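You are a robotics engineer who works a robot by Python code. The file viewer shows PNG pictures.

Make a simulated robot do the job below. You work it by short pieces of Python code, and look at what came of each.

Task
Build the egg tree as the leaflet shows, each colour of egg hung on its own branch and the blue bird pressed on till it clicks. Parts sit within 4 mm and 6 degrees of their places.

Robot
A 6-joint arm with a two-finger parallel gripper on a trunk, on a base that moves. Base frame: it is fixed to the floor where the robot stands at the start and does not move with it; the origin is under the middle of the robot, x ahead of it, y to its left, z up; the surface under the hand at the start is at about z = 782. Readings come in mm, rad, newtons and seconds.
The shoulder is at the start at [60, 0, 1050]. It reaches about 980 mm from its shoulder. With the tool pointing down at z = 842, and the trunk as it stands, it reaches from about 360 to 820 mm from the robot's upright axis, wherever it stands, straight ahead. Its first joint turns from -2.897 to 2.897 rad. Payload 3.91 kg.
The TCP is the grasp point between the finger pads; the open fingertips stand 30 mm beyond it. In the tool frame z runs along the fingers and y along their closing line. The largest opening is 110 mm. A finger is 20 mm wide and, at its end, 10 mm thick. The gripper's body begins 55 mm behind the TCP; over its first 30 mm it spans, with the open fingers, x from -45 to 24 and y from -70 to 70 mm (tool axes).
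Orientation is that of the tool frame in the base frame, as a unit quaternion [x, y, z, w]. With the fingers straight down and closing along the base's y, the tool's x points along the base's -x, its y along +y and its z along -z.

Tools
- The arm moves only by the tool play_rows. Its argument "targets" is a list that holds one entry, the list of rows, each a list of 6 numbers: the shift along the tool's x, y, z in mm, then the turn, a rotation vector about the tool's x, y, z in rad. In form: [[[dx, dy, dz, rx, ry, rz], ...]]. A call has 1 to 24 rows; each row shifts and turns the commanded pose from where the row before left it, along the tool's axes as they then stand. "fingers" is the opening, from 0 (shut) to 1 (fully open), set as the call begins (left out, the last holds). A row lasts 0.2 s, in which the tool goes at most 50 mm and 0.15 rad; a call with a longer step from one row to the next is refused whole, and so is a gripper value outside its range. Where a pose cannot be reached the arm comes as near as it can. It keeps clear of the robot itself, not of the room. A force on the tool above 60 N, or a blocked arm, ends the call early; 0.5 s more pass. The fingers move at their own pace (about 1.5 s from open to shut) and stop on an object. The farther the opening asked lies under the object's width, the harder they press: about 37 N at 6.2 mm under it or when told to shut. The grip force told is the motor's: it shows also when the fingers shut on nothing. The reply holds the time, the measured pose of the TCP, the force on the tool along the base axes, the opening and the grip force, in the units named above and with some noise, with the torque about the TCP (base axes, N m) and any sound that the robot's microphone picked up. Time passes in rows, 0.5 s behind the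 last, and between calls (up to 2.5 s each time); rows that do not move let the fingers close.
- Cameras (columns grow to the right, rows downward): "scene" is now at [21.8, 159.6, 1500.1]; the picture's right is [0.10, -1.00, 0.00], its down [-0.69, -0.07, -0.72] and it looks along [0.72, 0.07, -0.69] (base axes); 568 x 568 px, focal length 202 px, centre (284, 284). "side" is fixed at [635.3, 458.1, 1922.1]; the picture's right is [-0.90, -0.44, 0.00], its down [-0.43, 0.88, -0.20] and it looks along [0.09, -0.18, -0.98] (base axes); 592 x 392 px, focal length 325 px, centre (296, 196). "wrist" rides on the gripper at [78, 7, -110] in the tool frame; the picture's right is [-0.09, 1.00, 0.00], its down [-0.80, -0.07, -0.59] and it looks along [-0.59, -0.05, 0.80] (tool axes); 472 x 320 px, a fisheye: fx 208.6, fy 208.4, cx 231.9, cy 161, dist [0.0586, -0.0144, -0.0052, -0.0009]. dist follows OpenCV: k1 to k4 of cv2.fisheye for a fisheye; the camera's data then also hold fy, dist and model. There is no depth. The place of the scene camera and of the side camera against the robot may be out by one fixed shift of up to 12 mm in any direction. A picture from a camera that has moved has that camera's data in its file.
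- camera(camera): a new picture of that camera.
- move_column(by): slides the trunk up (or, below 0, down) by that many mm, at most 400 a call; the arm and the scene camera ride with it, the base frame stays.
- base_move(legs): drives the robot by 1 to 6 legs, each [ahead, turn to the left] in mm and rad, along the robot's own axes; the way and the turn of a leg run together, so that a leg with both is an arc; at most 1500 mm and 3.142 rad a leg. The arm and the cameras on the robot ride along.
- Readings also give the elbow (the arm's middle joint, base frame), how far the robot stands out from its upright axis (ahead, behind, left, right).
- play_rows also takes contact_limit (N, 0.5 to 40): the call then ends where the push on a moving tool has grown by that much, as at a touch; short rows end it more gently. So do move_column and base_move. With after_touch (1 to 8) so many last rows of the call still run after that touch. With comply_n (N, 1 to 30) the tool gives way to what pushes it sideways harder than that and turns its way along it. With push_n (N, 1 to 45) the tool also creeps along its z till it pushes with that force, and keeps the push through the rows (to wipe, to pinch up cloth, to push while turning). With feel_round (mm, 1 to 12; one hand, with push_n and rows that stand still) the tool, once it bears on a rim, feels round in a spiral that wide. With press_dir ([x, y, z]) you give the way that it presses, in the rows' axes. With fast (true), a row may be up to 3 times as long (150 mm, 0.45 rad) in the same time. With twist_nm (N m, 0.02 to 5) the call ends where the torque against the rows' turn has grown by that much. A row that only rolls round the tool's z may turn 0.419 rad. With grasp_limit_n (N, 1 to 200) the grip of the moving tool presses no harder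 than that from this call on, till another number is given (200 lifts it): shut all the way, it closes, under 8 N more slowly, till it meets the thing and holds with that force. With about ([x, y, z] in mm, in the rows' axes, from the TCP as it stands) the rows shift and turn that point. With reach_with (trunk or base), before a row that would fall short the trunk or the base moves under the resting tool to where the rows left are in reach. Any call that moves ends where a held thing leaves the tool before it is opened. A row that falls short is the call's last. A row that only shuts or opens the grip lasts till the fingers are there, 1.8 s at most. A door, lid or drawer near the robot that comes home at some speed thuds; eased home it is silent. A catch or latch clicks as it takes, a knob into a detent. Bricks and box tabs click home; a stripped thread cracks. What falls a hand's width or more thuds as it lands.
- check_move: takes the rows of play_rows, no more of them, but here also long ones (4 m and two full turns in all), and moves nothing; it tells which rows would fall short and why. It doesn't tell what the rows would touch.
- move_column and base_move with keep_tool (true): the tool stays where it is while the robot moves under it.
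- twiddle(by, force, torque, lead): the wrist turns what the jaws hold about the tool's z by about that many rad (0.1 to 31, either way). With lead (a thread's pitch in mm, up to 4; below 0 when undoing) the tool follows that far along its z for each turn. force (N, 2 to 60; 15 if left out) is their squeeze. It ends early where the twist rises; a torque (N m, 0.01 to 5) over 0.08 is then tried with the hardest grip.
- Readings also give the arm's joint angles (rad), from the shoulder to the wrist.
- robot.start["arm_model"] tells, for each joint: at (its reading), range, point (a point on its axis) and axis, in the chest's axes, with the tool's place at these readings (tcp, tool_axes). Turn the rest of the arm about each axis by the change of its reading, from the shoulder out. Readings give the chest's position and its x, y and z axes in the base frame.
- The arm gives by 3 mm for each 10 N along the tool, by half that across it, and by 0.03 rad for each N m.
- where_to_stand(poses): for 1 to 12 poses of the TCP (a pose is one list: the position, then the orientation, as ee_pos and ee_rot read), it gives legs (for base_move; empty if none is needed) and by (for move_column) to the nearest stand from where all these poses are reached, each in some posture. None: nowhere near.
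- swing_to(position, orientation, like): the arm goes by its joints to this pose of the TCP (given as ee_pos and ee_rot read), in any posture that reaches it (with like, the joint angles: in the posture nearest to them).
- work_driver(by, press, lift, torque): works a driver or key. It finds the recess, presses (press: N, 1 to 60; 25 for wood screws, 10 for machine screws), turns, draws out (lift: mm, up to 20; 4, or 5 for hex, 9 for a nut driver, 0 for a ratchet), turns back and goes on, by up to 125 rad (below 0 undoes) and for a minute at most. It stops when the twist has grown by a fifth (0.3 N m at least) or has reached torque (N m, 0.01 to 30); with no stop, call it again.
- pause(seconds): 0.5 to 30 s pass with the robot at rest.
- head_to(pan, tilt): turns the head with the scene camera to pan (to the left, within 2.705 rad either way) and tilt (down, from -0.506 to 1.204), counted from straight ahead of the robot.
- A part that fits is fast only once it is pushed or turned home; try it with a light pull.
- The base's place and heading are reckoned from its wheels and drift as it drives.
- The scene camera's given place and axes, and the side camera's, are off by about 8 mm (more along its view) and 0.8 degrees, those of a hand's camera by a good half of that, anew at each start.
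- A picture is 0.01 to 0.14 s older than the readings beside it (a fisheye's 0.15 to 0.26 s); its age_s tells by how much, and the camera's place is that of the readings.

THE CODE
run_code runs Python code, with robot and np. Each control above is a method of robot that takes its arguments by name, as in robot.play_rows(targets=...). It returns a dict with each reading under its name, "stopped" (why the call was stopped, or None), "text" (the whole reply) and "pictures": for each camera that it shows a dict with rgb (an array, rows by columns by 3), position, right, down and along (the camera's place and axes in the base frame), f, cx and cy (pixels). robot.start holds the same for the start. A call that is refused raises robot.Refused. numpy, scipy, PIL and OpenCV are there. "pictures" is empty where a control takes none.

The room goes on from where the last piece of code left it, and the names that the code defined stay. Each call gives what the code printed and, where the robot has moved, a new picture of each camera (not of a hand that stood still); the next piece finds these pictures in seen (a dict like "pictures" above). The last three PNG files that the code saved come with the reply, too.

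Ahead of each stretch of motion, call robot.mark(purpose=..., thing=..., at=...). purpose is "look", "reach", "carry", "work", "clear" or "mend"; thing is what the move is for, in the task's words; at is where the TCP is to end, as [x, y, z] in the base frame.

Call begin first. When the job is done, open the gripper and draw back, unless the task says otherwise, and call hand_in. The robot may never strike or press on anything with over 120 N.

Request:
begin()

```text
The code runs in /workdir/runs/start0.
t: 0.0
ee_pos: [406.6, -271.0, 1045.5]
ee_rot: [0.0, 1.0, 0.0, 0.0]
wrist_force: [-0.7, 0.2, 0.3]
ft_torque: [0.01, 0.02, -0.01]
finger_gap: 110.0
finger_force: 0.0
joint angles: [0.665, 0.199, 0.0, 1.991, 0.0, 0.951, -0.665]
elbow: [149.5, -72.2, 1434.8]
trunk travel left (down, up): [-475.0, 135.0]
robot x, y, heading: [-0.2, -1.8, 0.004]
stands out: [464.0, 260.0, 263.0, 341.0]
chest position: [0.7, 0.3, 1049.4]
chest axes: [[1.0, 0.0, -0.0001], [0.0, 1.0, 0.0], [0.0001, 0.0, 1.0]]
head pan, tilt: [0.098, 0.761]
at 0 s; pictures: scene, wrist, side
```

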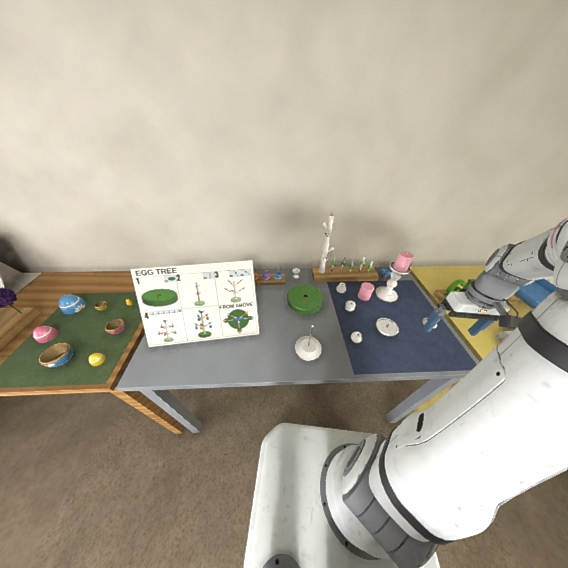

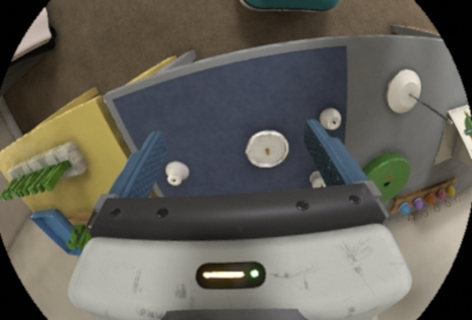

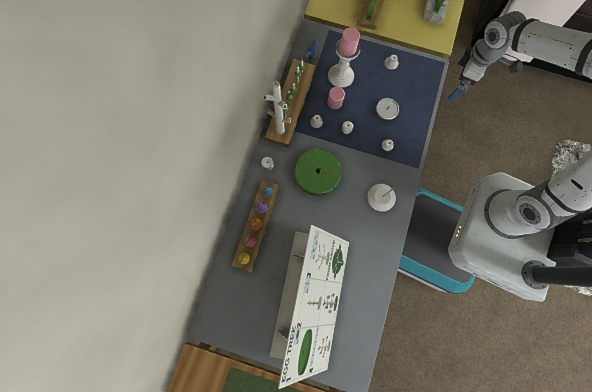

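```python
from PIL import Image
import cv2, os
print(robot.start.keys())
print(robot.start['arm_model'])
def crop(p, box, s, name):
    im = Image.fromarray(p['rgb'] if isinstance(p,dict) else p).crop(box)
    im = im.resize((int(im.width*s), int(im.height*s)), Image.BICUBIC)
    im.save(name)
P=robot.start['pictures']
for k,v in P.items():
    print(k, {a:b for a,b in v.items() if a!='rgb'})
crop(P['scene'],(120,250,270,355),8,'a.png')
crop(P['scene'],(245,200,445,380),6,'b.png')
crop(P['side'],(220,20,430,280),5,'c.png')
print(os.getcwd(), os.listdir('.'))
```

```text
dict_keys(['stopped', 'text', 't', 'ee_pos', 'ee_rot', 'wrist_force', 'ft_torque', 'finger_gap', 'finger_force', 'joint angles', 'elbow', 'trunk travel left (down, up)', 'robot x, y, heading', 'stands out', 'chest position', 'chest axes', 'head pan, tilt', 'pictures', 'arm_model'])
{'at': [0.66445, 0.19844, 0.0, 1.9916, 0.0, 0.95155, -0.66445], 'range': [[-2.86234, 2.86234], [-1.46608, 2.05949], [0.0, 0.0], [0.03491, 2.56563], [-2.86234, 2.86234], [-2.00713, 2.00713], [-3.00197, 3.00197]], 'point': [[59.9, 0.0, -159.8], [59.9, 0.0, 0.2], [78.5, -14.6, 117.8], [151.1, -71.5, 384.9], [244.3, -144.4, 346.9], [405.6, -270.8, 200.9], [405.6, -270.8, 130.9]], 'axis': [[0.0001, 0.0, -1.0], [0.6166, 0.7872, 0.0], [0.0, 0.0, 0.0], [0.6166, 0.7872, 0.0], [0.6411, -0.5021, -0.5804], [0.6166, 0.7873, 0.0], [0.0, 0.0, -1.0]], 'slides': [False, False, False, False, False, False, False], 'tcp': [405.6, -270.8, -4.1], 'tool_axes': [[-1.0, 0.0, 0.0], [0.0, 1.0, 0.0], [0.0, 0.0, -1.0]]}
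scene {'position': array([  21.8,  159.6, 1500.1]), 'right': array([ 0.0972, -0.9953,  0.    ]), 'down': array([-0.6869, -0.0671, -0.7236]), 'along': array([ 0.7202,  0.0703, -0.6902]), 'f': 201.6, 'cx': 284.0, 'cy': 284.0, 'age_s': 0.042}
wrist {'position': array([ 328.8, -264. , 1155.7]), 'right': array([8.700e-02, 9.962e-01, 5.000e-04]), 'down': array([ 0.8012, -0.0703,  0.5943]), 'along': array([ 0.5921, -0.0513, -0.8043]), 'f': 208.6, 'cx': 231.9, 'cy': 161.0, 'fy': 208.4, 'dist': array([ 0.0586, -0.0144, -0.0052, -0.0009]), 'model': 'fisheye', 'age_s': 0.21}
side {'position': array([ 635.3,  458.1, 1922.1]), 'right': array([-0.8982, -0.4397,  0.    ]), 'down': array([-0.4304,  0.8793, -0.2041]), 'along': array([ 0.0897, -0.1833, -0.979 ]), 'f': 325.3, 'cx': 296.0, 'cy': 196.0, 'age_s': 0.064}
/workdir/runs/start0 ['now.json', '.link', '.new', 'a.png', '.mark', 'c.png', '.shown', 'printed.txt', 'pics', 'b.png']
at 0 s; pictures: a.png, b.png, c.png
```

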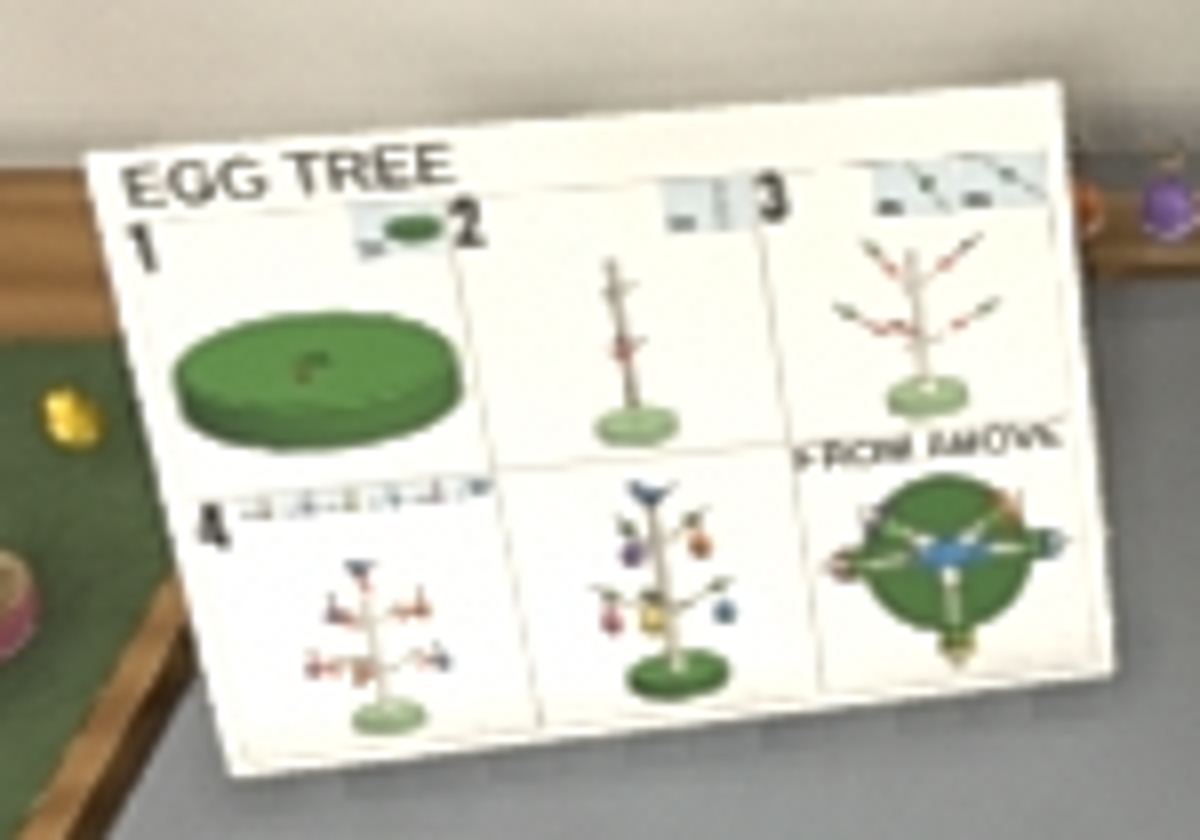

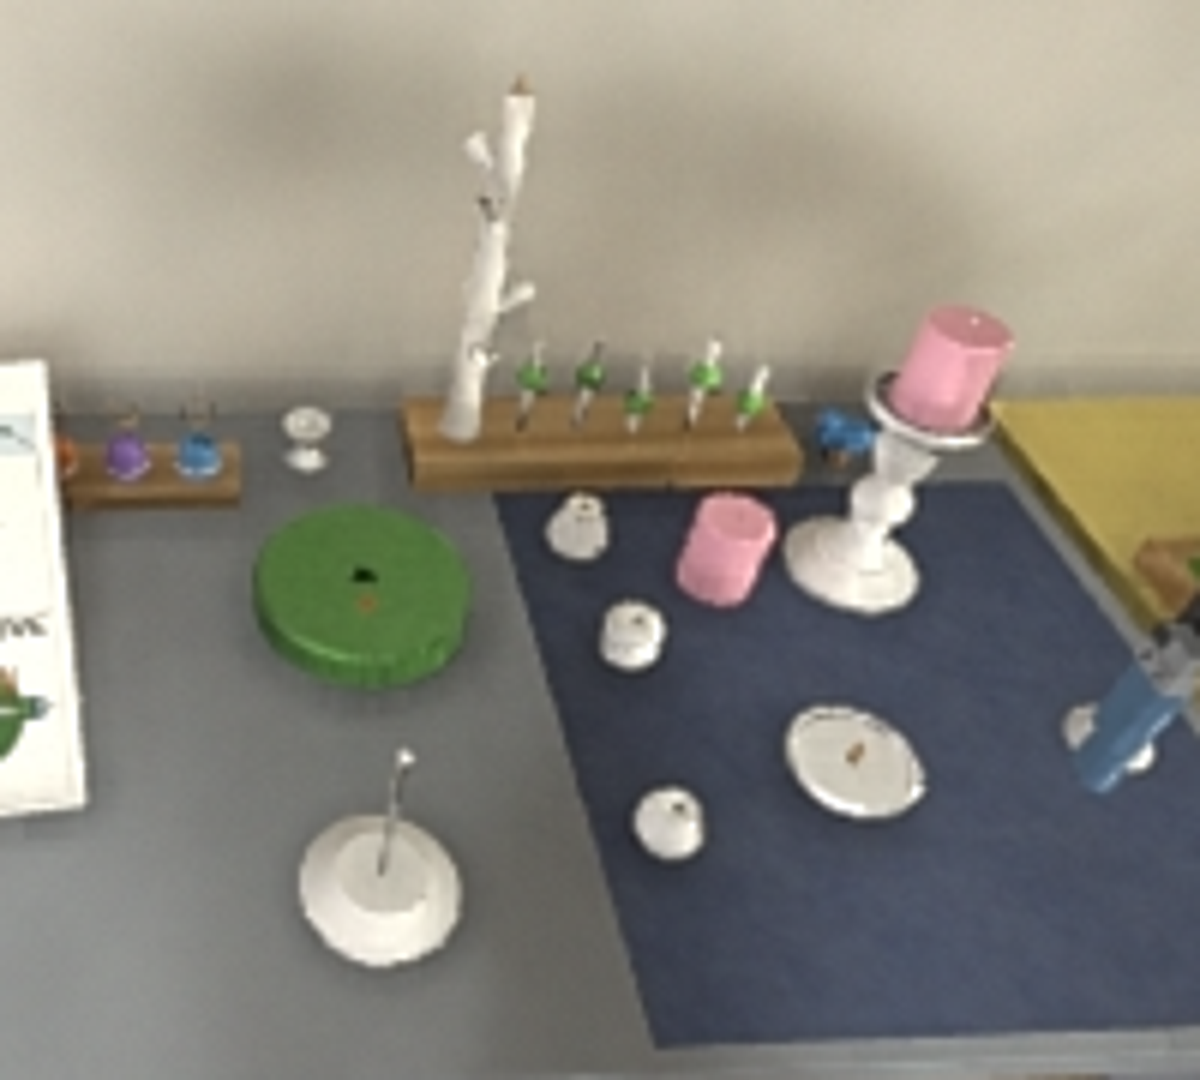

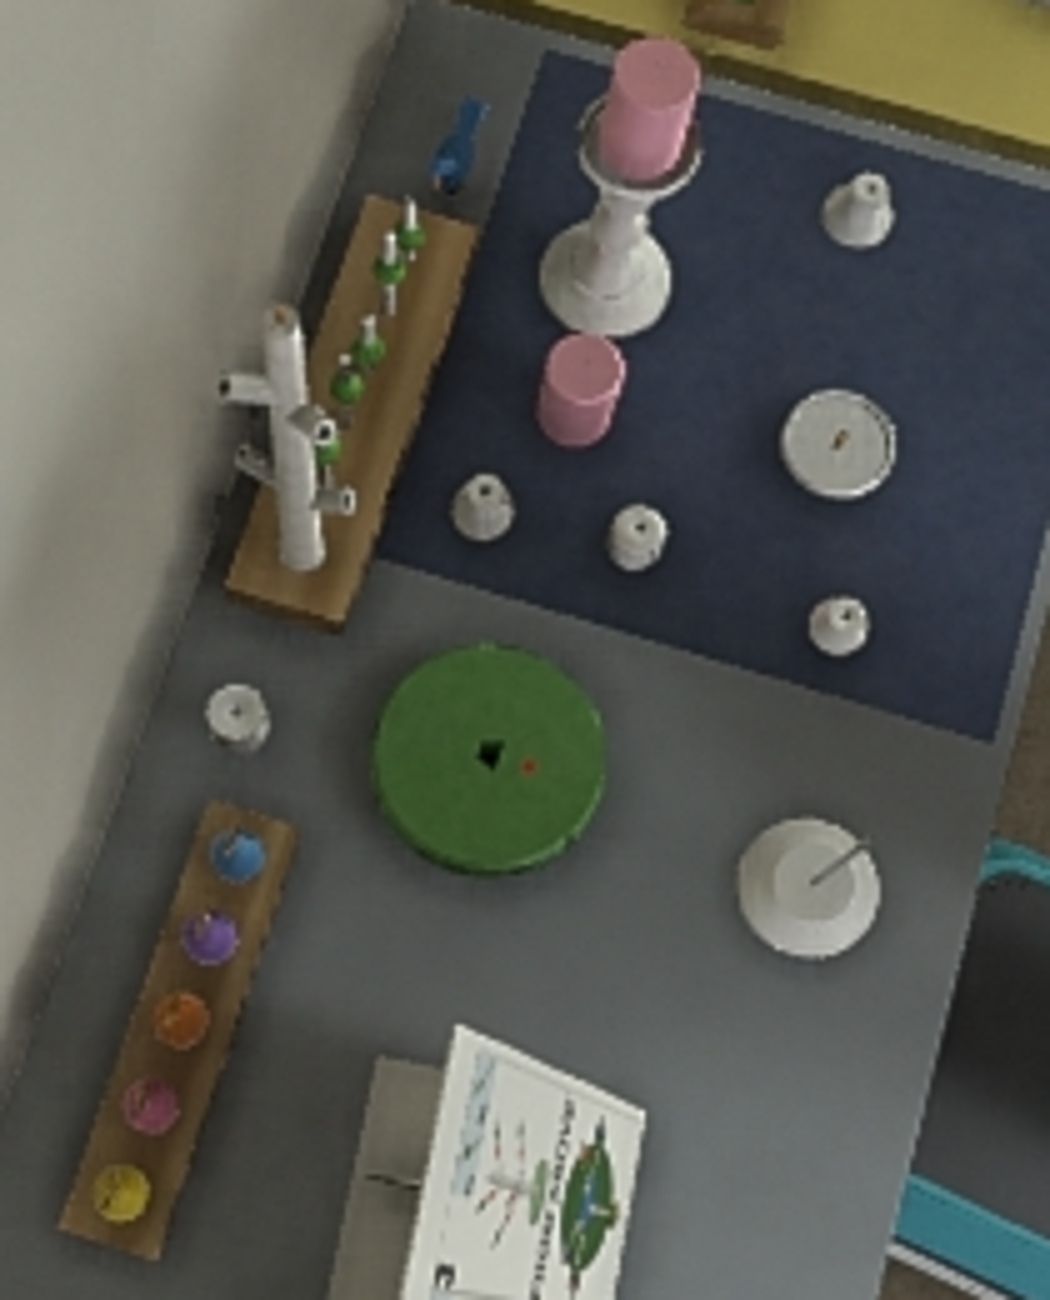

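```python
from scipy.spatial.transform import Rotation as Rot
def avg(cam,n=12):
    acc=None
    for i in range(n):
        r=robot.camera(camera=cam)
        p=r['pictures'][cam]
        a=p['rgb'].astype(np.float64)
        acc=a if acc is None else acc+a
    p=dict(p); p['f64']=acc/n; p['rgb']=np.clip(acc/n+0.5,0,255).astype(np.uint8)
    p['r']={k:v for k,v in r.items() if k!='pictures'}
    return p
def crop(p, box, s, name, gain=1.0,grid=0):
    a=p.get('f64',p['rgb']) if isinstance(p,dict) else p
    a=a[box[1]:box[3],box[0]:box[2]].astype(np.float32)*gain
    a=cv2.resize(a,None,fx=s,fy=s,interpolation=cv2.INTER_LANCZOS4)
    a=np.ascontiguousarray(np.clip(a,0,255).astype(np.uint8))
    if grid:
        for x in range((box[0]//grid+1)*grid,box[2],grid):
            X=int((x-box[0]+0.5)*s); cv2.line(a,(X,0),(X,12),(255,0,0),1); cv2.putText(a,str(x),(X+2,22),0,0.45,(255,0,0),1)
        for y in range((box[1]//grid+1)*grid,box[3],grid):
            Y=int((y-box[1]+0.5)*s); cv2.line(a,(0,Y),(12,Y),(255,0,0),1); cv2.putText(a,str(y),(14,Y+4),0,0.45,(255,0,0),1)
    if name: Image.fromarray(a).save(name)
    return a
def ray(p,u,v):
    if p.get('model')=='fisheye':
        xd=(u-p['cx'])/p['f']; yd=(v-p['cy'])/p['fy']
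        td=np.hypot(xd,yd); th=td; k=p['dist']
        for _ in range(30):
            f=th*(1+k[0]*th**2+k[1]*th**4+k[2]*th**6+k[3]*th**8)-td
            d=1+3*k[0]*th**2+5*k[1]*th**4+7*k[2]*th**6+9*k[3]*th**8
            th-=f/d
        s=np.sin(th)/max(td,1e-12)
        c=np.array([xd*s,yd*s,np.cos(th)])
    else:
        c=np.array([(u-p['cx'])/p['f'],(v-p['cy'])/p['f'],1.0])
    d=c[0]*np.array(p['right'])+c[1]*np.array(p['down'])+c[2]*np.array(p['along'])
    return np.array(p['position'],float), d/np.linalg.norm(d)
def proj(p,X):
    X=np.atleast_2d(np.array(X,float))-p['position']
    x=X@p['right']; y=X@p['down']; z=X@p['along']
    if p.get('model')=='fisheye':
        r=np.hypot(x,y); th=np.arctan2(r,z); k=p['dist']
        td=th*(1+k[0]*th**2+k[1]*th**4+k[2]*th**6+k[3]*th**8)
        o=np.stack([p['cx']+p['f']*td*x/np.maximum(r,1e-9),p['cy']+p['fy']*td*y/np.maximum(r,1e-9)],1)
    else:
        o=np.stack([p['cx']+p['f']*x/z,p['cy']+p['f']*y/z],1)
    return o[0] if len(o)==1 else o
def onz(p,u,v,z):
    o,d=ray(p,u,v); return o+d*(z-o[2])/d[2]
def tri(*obs):
    A=np.zeros((3,3));b=np.zeros(3);rs=[]
    for p,u,v in obs:
        o,d=ray(p,u,v);M=np.eye(3)-np.outer(d,d);A+=M;b+=M@o;rs.append((o,M))
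    X=np.linalg.solve(A,b)
    return X,[round(float(np.linalg.norm(M@(X-o))),1) for o,M in rs]
np.set_printoptions(precision=3,suppress=True)
S0=avg('scene'); D0=avg('side'); W0=avg('wrist',6)
print(S0['r'])
crop(S0,(125,255,265,352),9,'a.png',0.9)
crop(S0,(280,205,400,320),10,'b.png',grid=10)
crop(D0,(250,30,350,200),8,'c.png',1.4,grid=10)
```

```text
{'stopped': None, 'text': 'taken', 'taken': ''}
at 0 s; pictures: a.png, b.png, c.png
```

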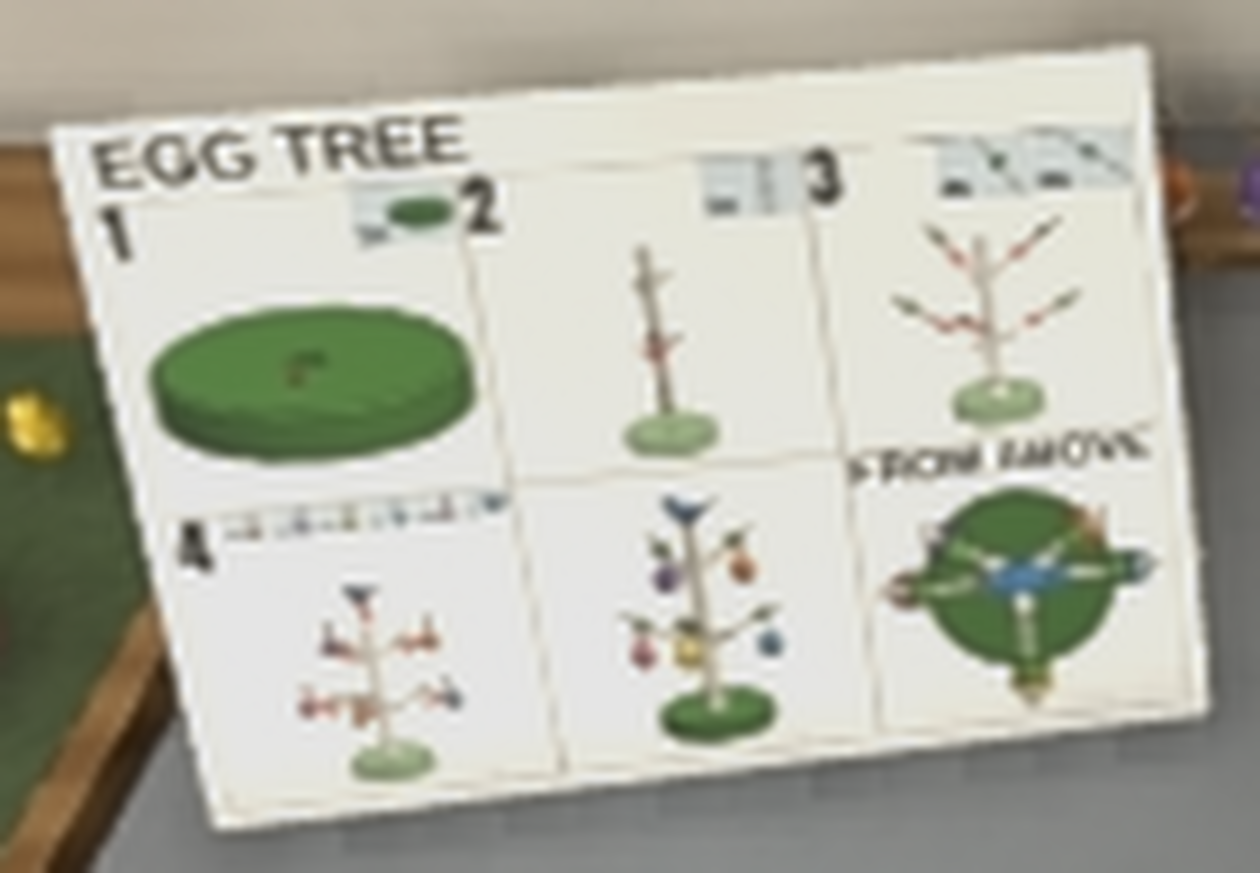

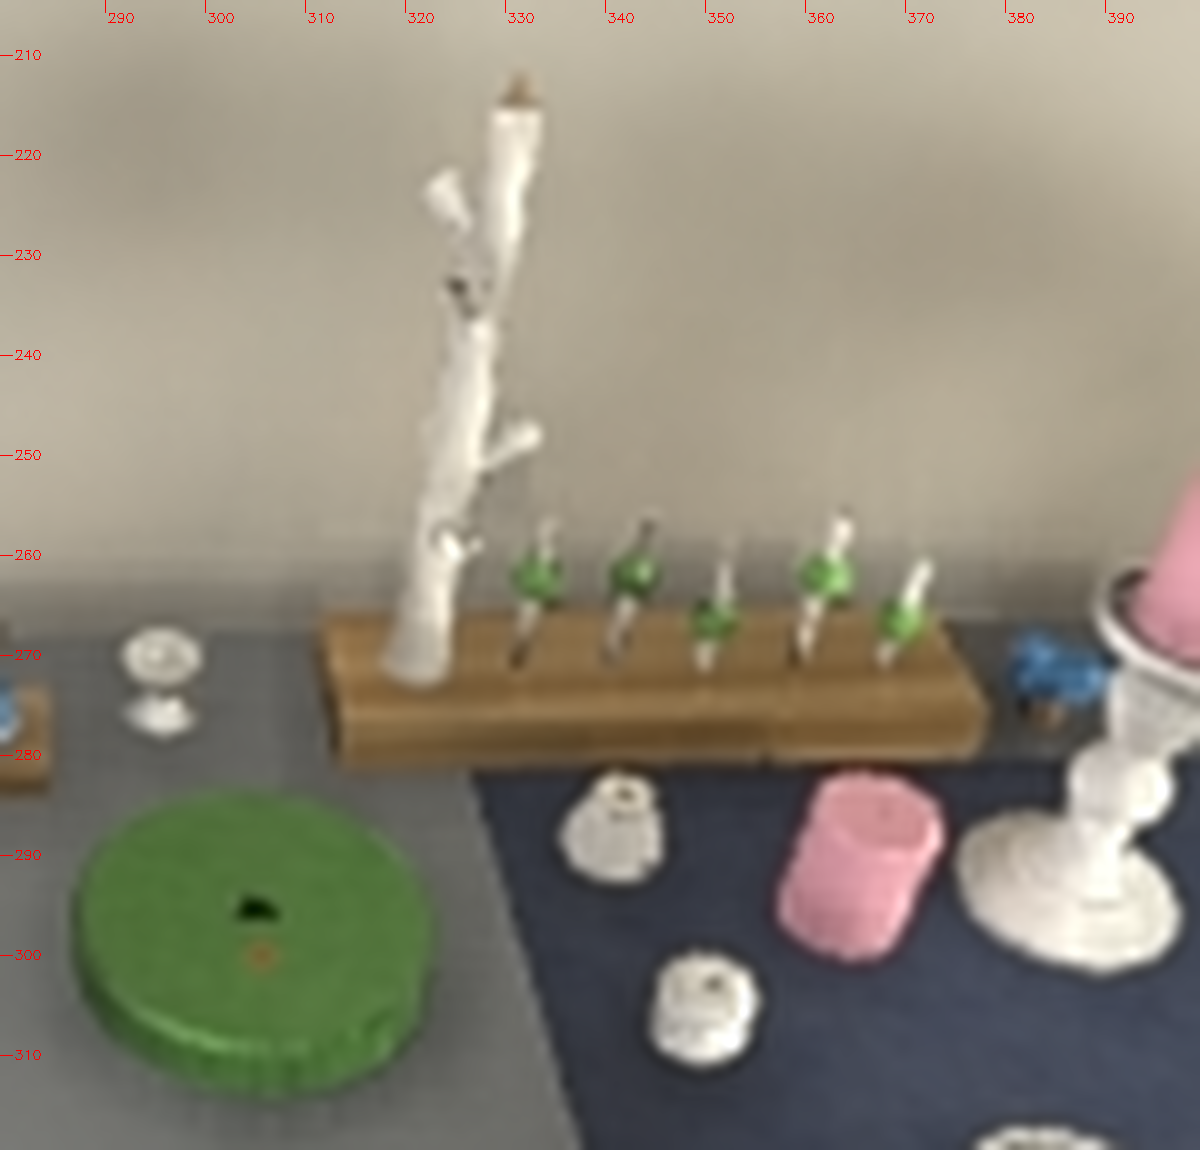

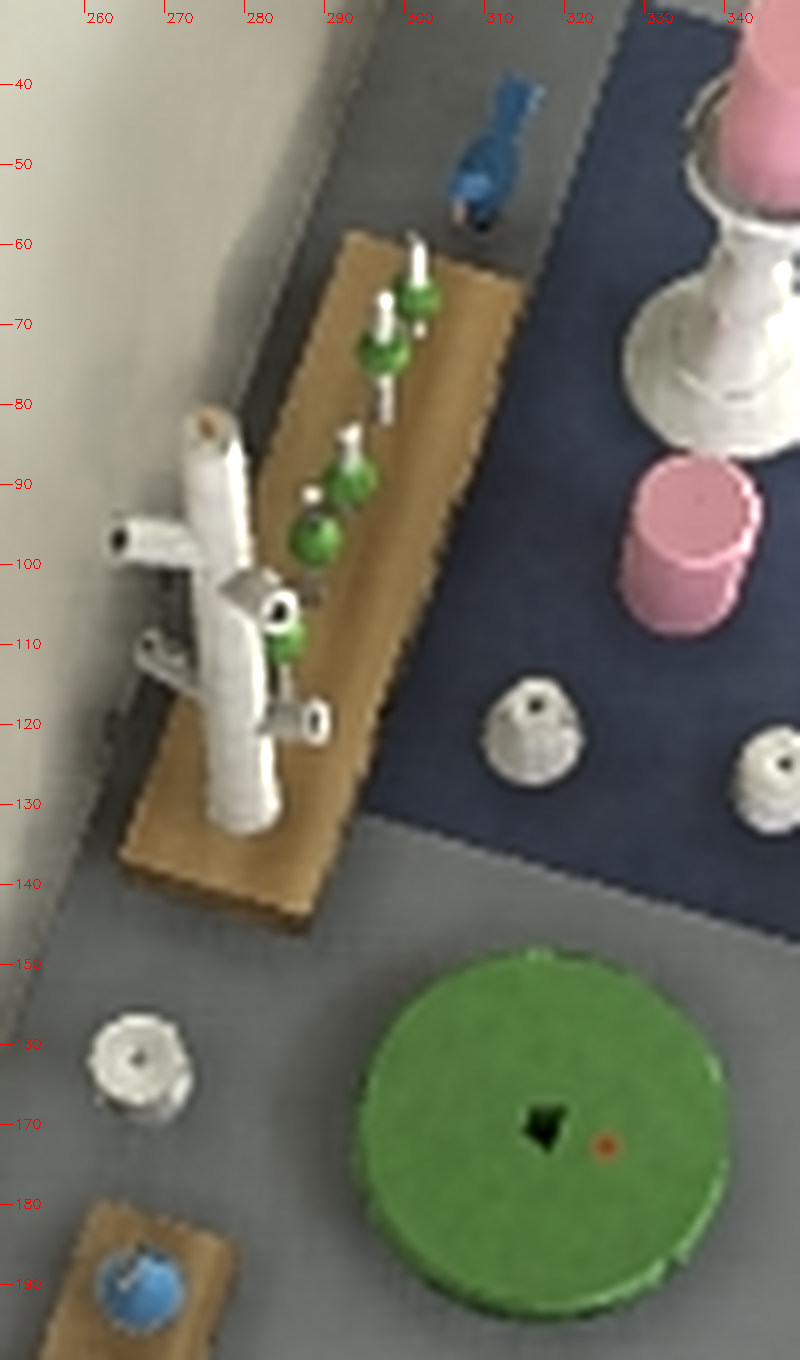

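```python
def sb(x,y): return (S0,280+x/10-0.5,205+y/10-0.5)
def sc(x,y): return (D0,250+x/8-0.5,30+y/8-0.5)
pts={'hole':((256,910),(545,1125)),'dot':((261,955),(606,1146)),'top pin':((519,78),(207,422)),'trunk base':((418,662),(244,800)),
'b1':((537,580),(283,640)),'b2':((635,575),(316,538)),'b3':((715,620),(350,480)),'b4':((826,575),(383,352)),'b5':((903,618),(417,298)),
'b4top':((845,520),(385,298)),'b4bot':((802,660),(386,418)),'b5top':((923,565),(417,243)),
'birdhead':((1036,655),(472,187)),'goblet':((162,656),(138,1058)),'vase':((626,795),(536,705)),'pinkc':((885,812),(700,500)),
'upsock_near':((456,287),(281,610)),'upsock_far':((440,180),(119,538)),'low_near':((445,535),(315,720))}
for k,(a,b) in pts.items():
    print(k,tri(sb(*a),sc(*b)))
crop(D0,(220,170,300,285),10,'a.png',1.4,grid=10)
crop(S0,(245,255,325,375),10,'b.png',grid=10)
crop(W0,(330,40,472,240),6,'c.png',1.2,grid=10)
for k,uv in {'blue':(267,190),'purple':(262,207),'orange':(256,224),'pink':(250,241),'yellow':(244,258)}.items(): print(k,onz(D0,*uv,815))
print('spike',tri((S0,312.4,326),(D0,393.5,188)),tri((S0,308.5,345.5),(D0,382,196.5)))
print('leaflet',tri((S0,252,260),(D0,311,224.5)),tri((S0,259,334),(D0,349,242)),tri((S0,130.5,269),(D0,279,388)))
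```

```text
hole (array([711.879, 121.113, 770.319]), [0.9, 0.9])
dot (array([682.434, 117.932, 770.171]), [1.1, 1.1])
top pin (array([ 901.783,   39.264, 1111.776]), [5.0, 5.0])
trunk base (array([907.894,  37.455, 772.565]), [1.8, 1.8])
b1 (array([913.131, -18.97 , 830.295]), [2.2, 2.2])
b2 (array([922.17 , -71.544, 830.375]), [2.8, 2.8])
b3 (array([ 929.872, -122.31 ,  796.787]), [3.3, 3.3])
b4 (array([ 937.722, -175.085,  825.262]), [4.8, 4.8])
b5 (array([ 944.177, -226.245,  794.127]), [4.8, 4.8])
b4top (array([ 938.327, -176.916,  862.373]), [3.2, 3.2])
b4bot (array([ 936.999, -177.322,  765.871]), [4.6, 4.6])
b5top (array([ 946.659, -228.727,  829.977]), [3.2, 3.2])
birdhead (array([ 953.866, -310.183,  766.38 ]), [4.4, 4.4])
goblet (array([892.223, 177.603, 779.987]), [1.4, 1.4])
vase (array([804.168, -64.955, 777.189]), [2.2, 2.2])
pinkc (array([ 775.422, -182.122,  803.192]), [3.2, 3.2])
upsock_near (array([ 869.454,   54.976, 1027.042]), [3.2, 3.2])
upsock_far (array([ 930.348,   63.653, 1048.366]), [4.4, 4.4])
low_near (array([868.42 ,  37.547, 890.373]), [1.0, 1.0])
blue [837.041 276.103 815.   ]
purple [825.103 337.262 815.   ]
orange [816.489 398.613 815.   ]
pink [808.057 458.665 815.   ]
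yellow [799.802 517.458 815.   ]
spike (array([455.162,  98.436, 882.967]), [0.4, 0.4]) (array([456.4  ,  99.782, 742.905]), [0.7, 0.7])
leaflet (array([ 644.336,  345.196, 1022.553]), [1.4, 1.4]) (array([495.127, 309.76 , 738.686]), [5.5, 5.5]) (array([ 533.939,  756.182, 1035.295]), [10.5, 10.5])
at 0 s; pictures: a.png, b.png, c.png
```

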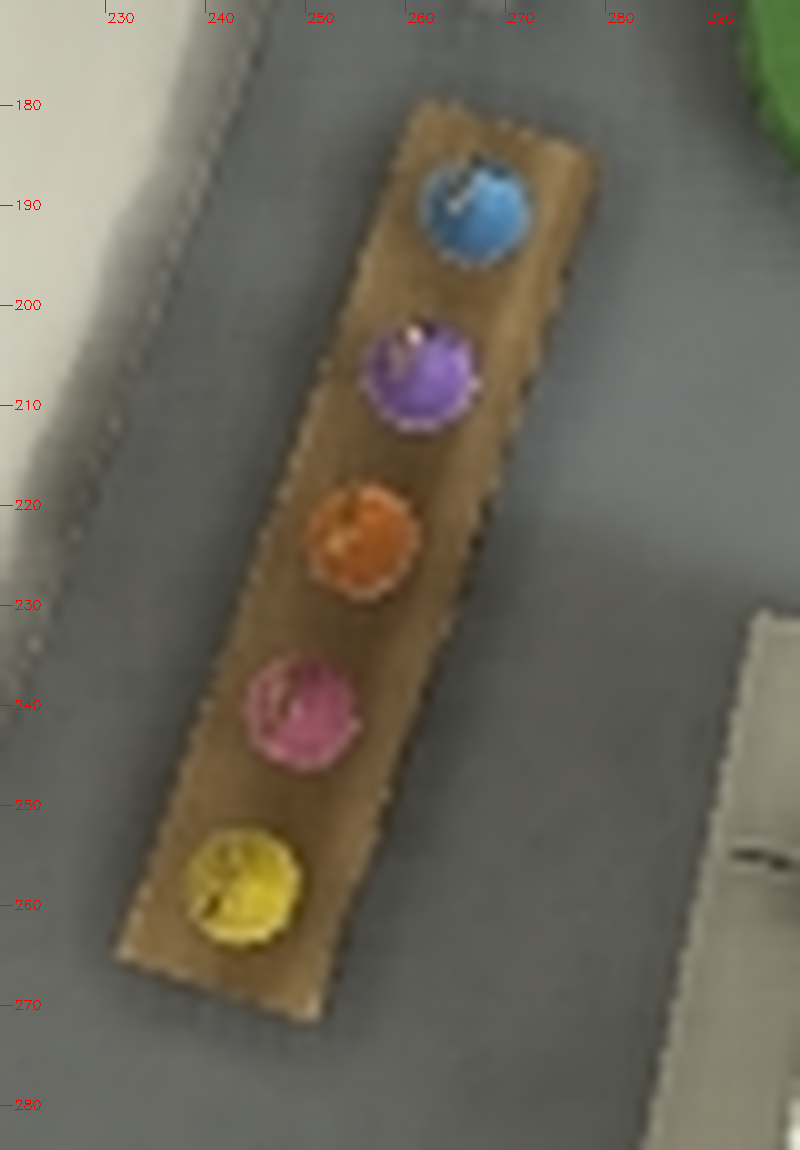

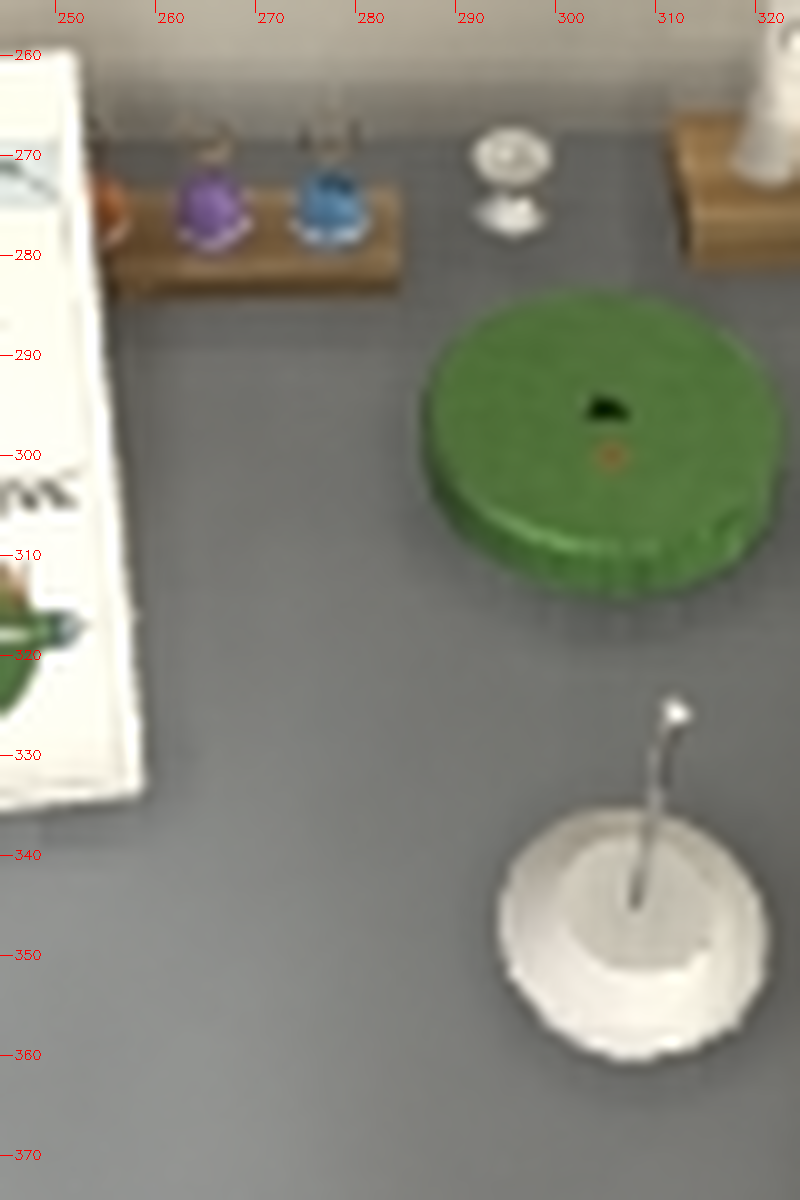

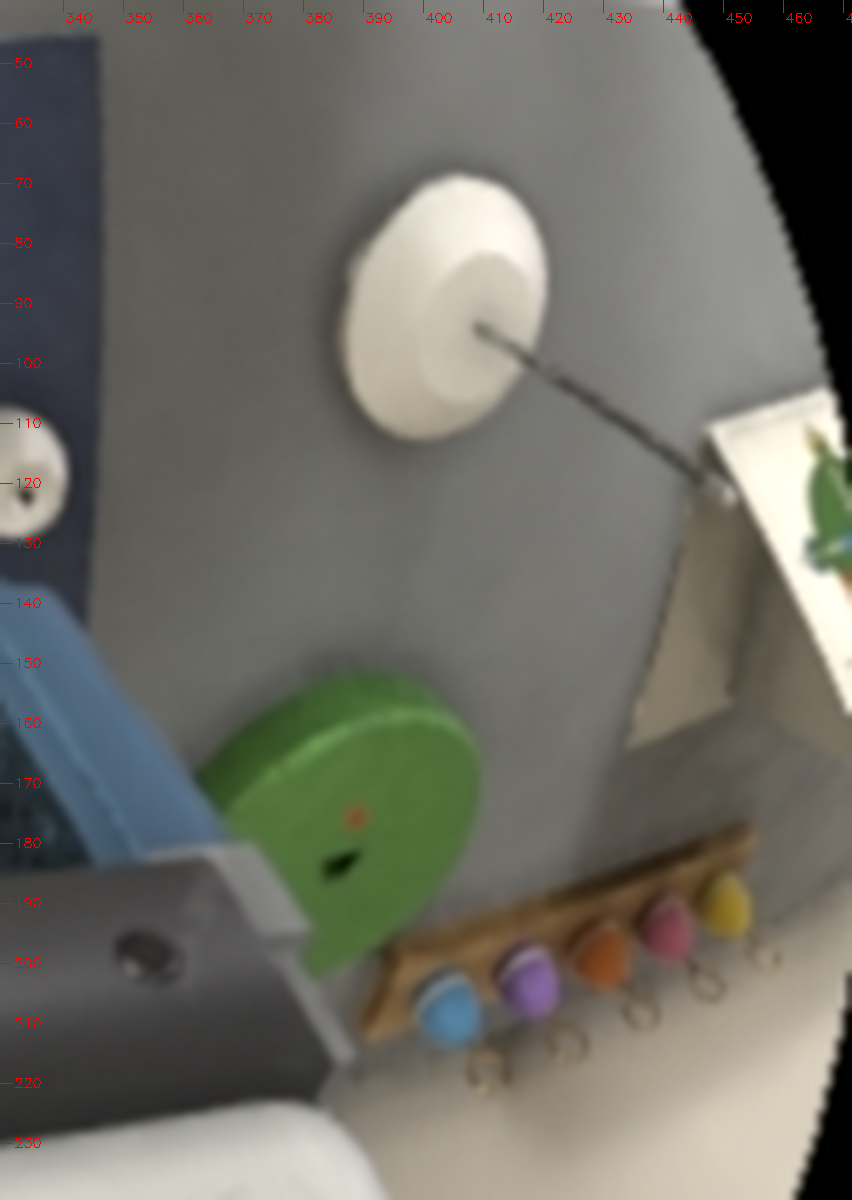

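```python
crop(W0,(90,30,370,210),5,'a.png',1.3,grid=10)
crop(S0,(325,265,505,390),8,'b.png',grid=10)
crop(D0,(290,10,530,180),6,'c.png',1.5,grid=10)
```

```text
at 0 s; pictures: a.png, b.png, c.png
```

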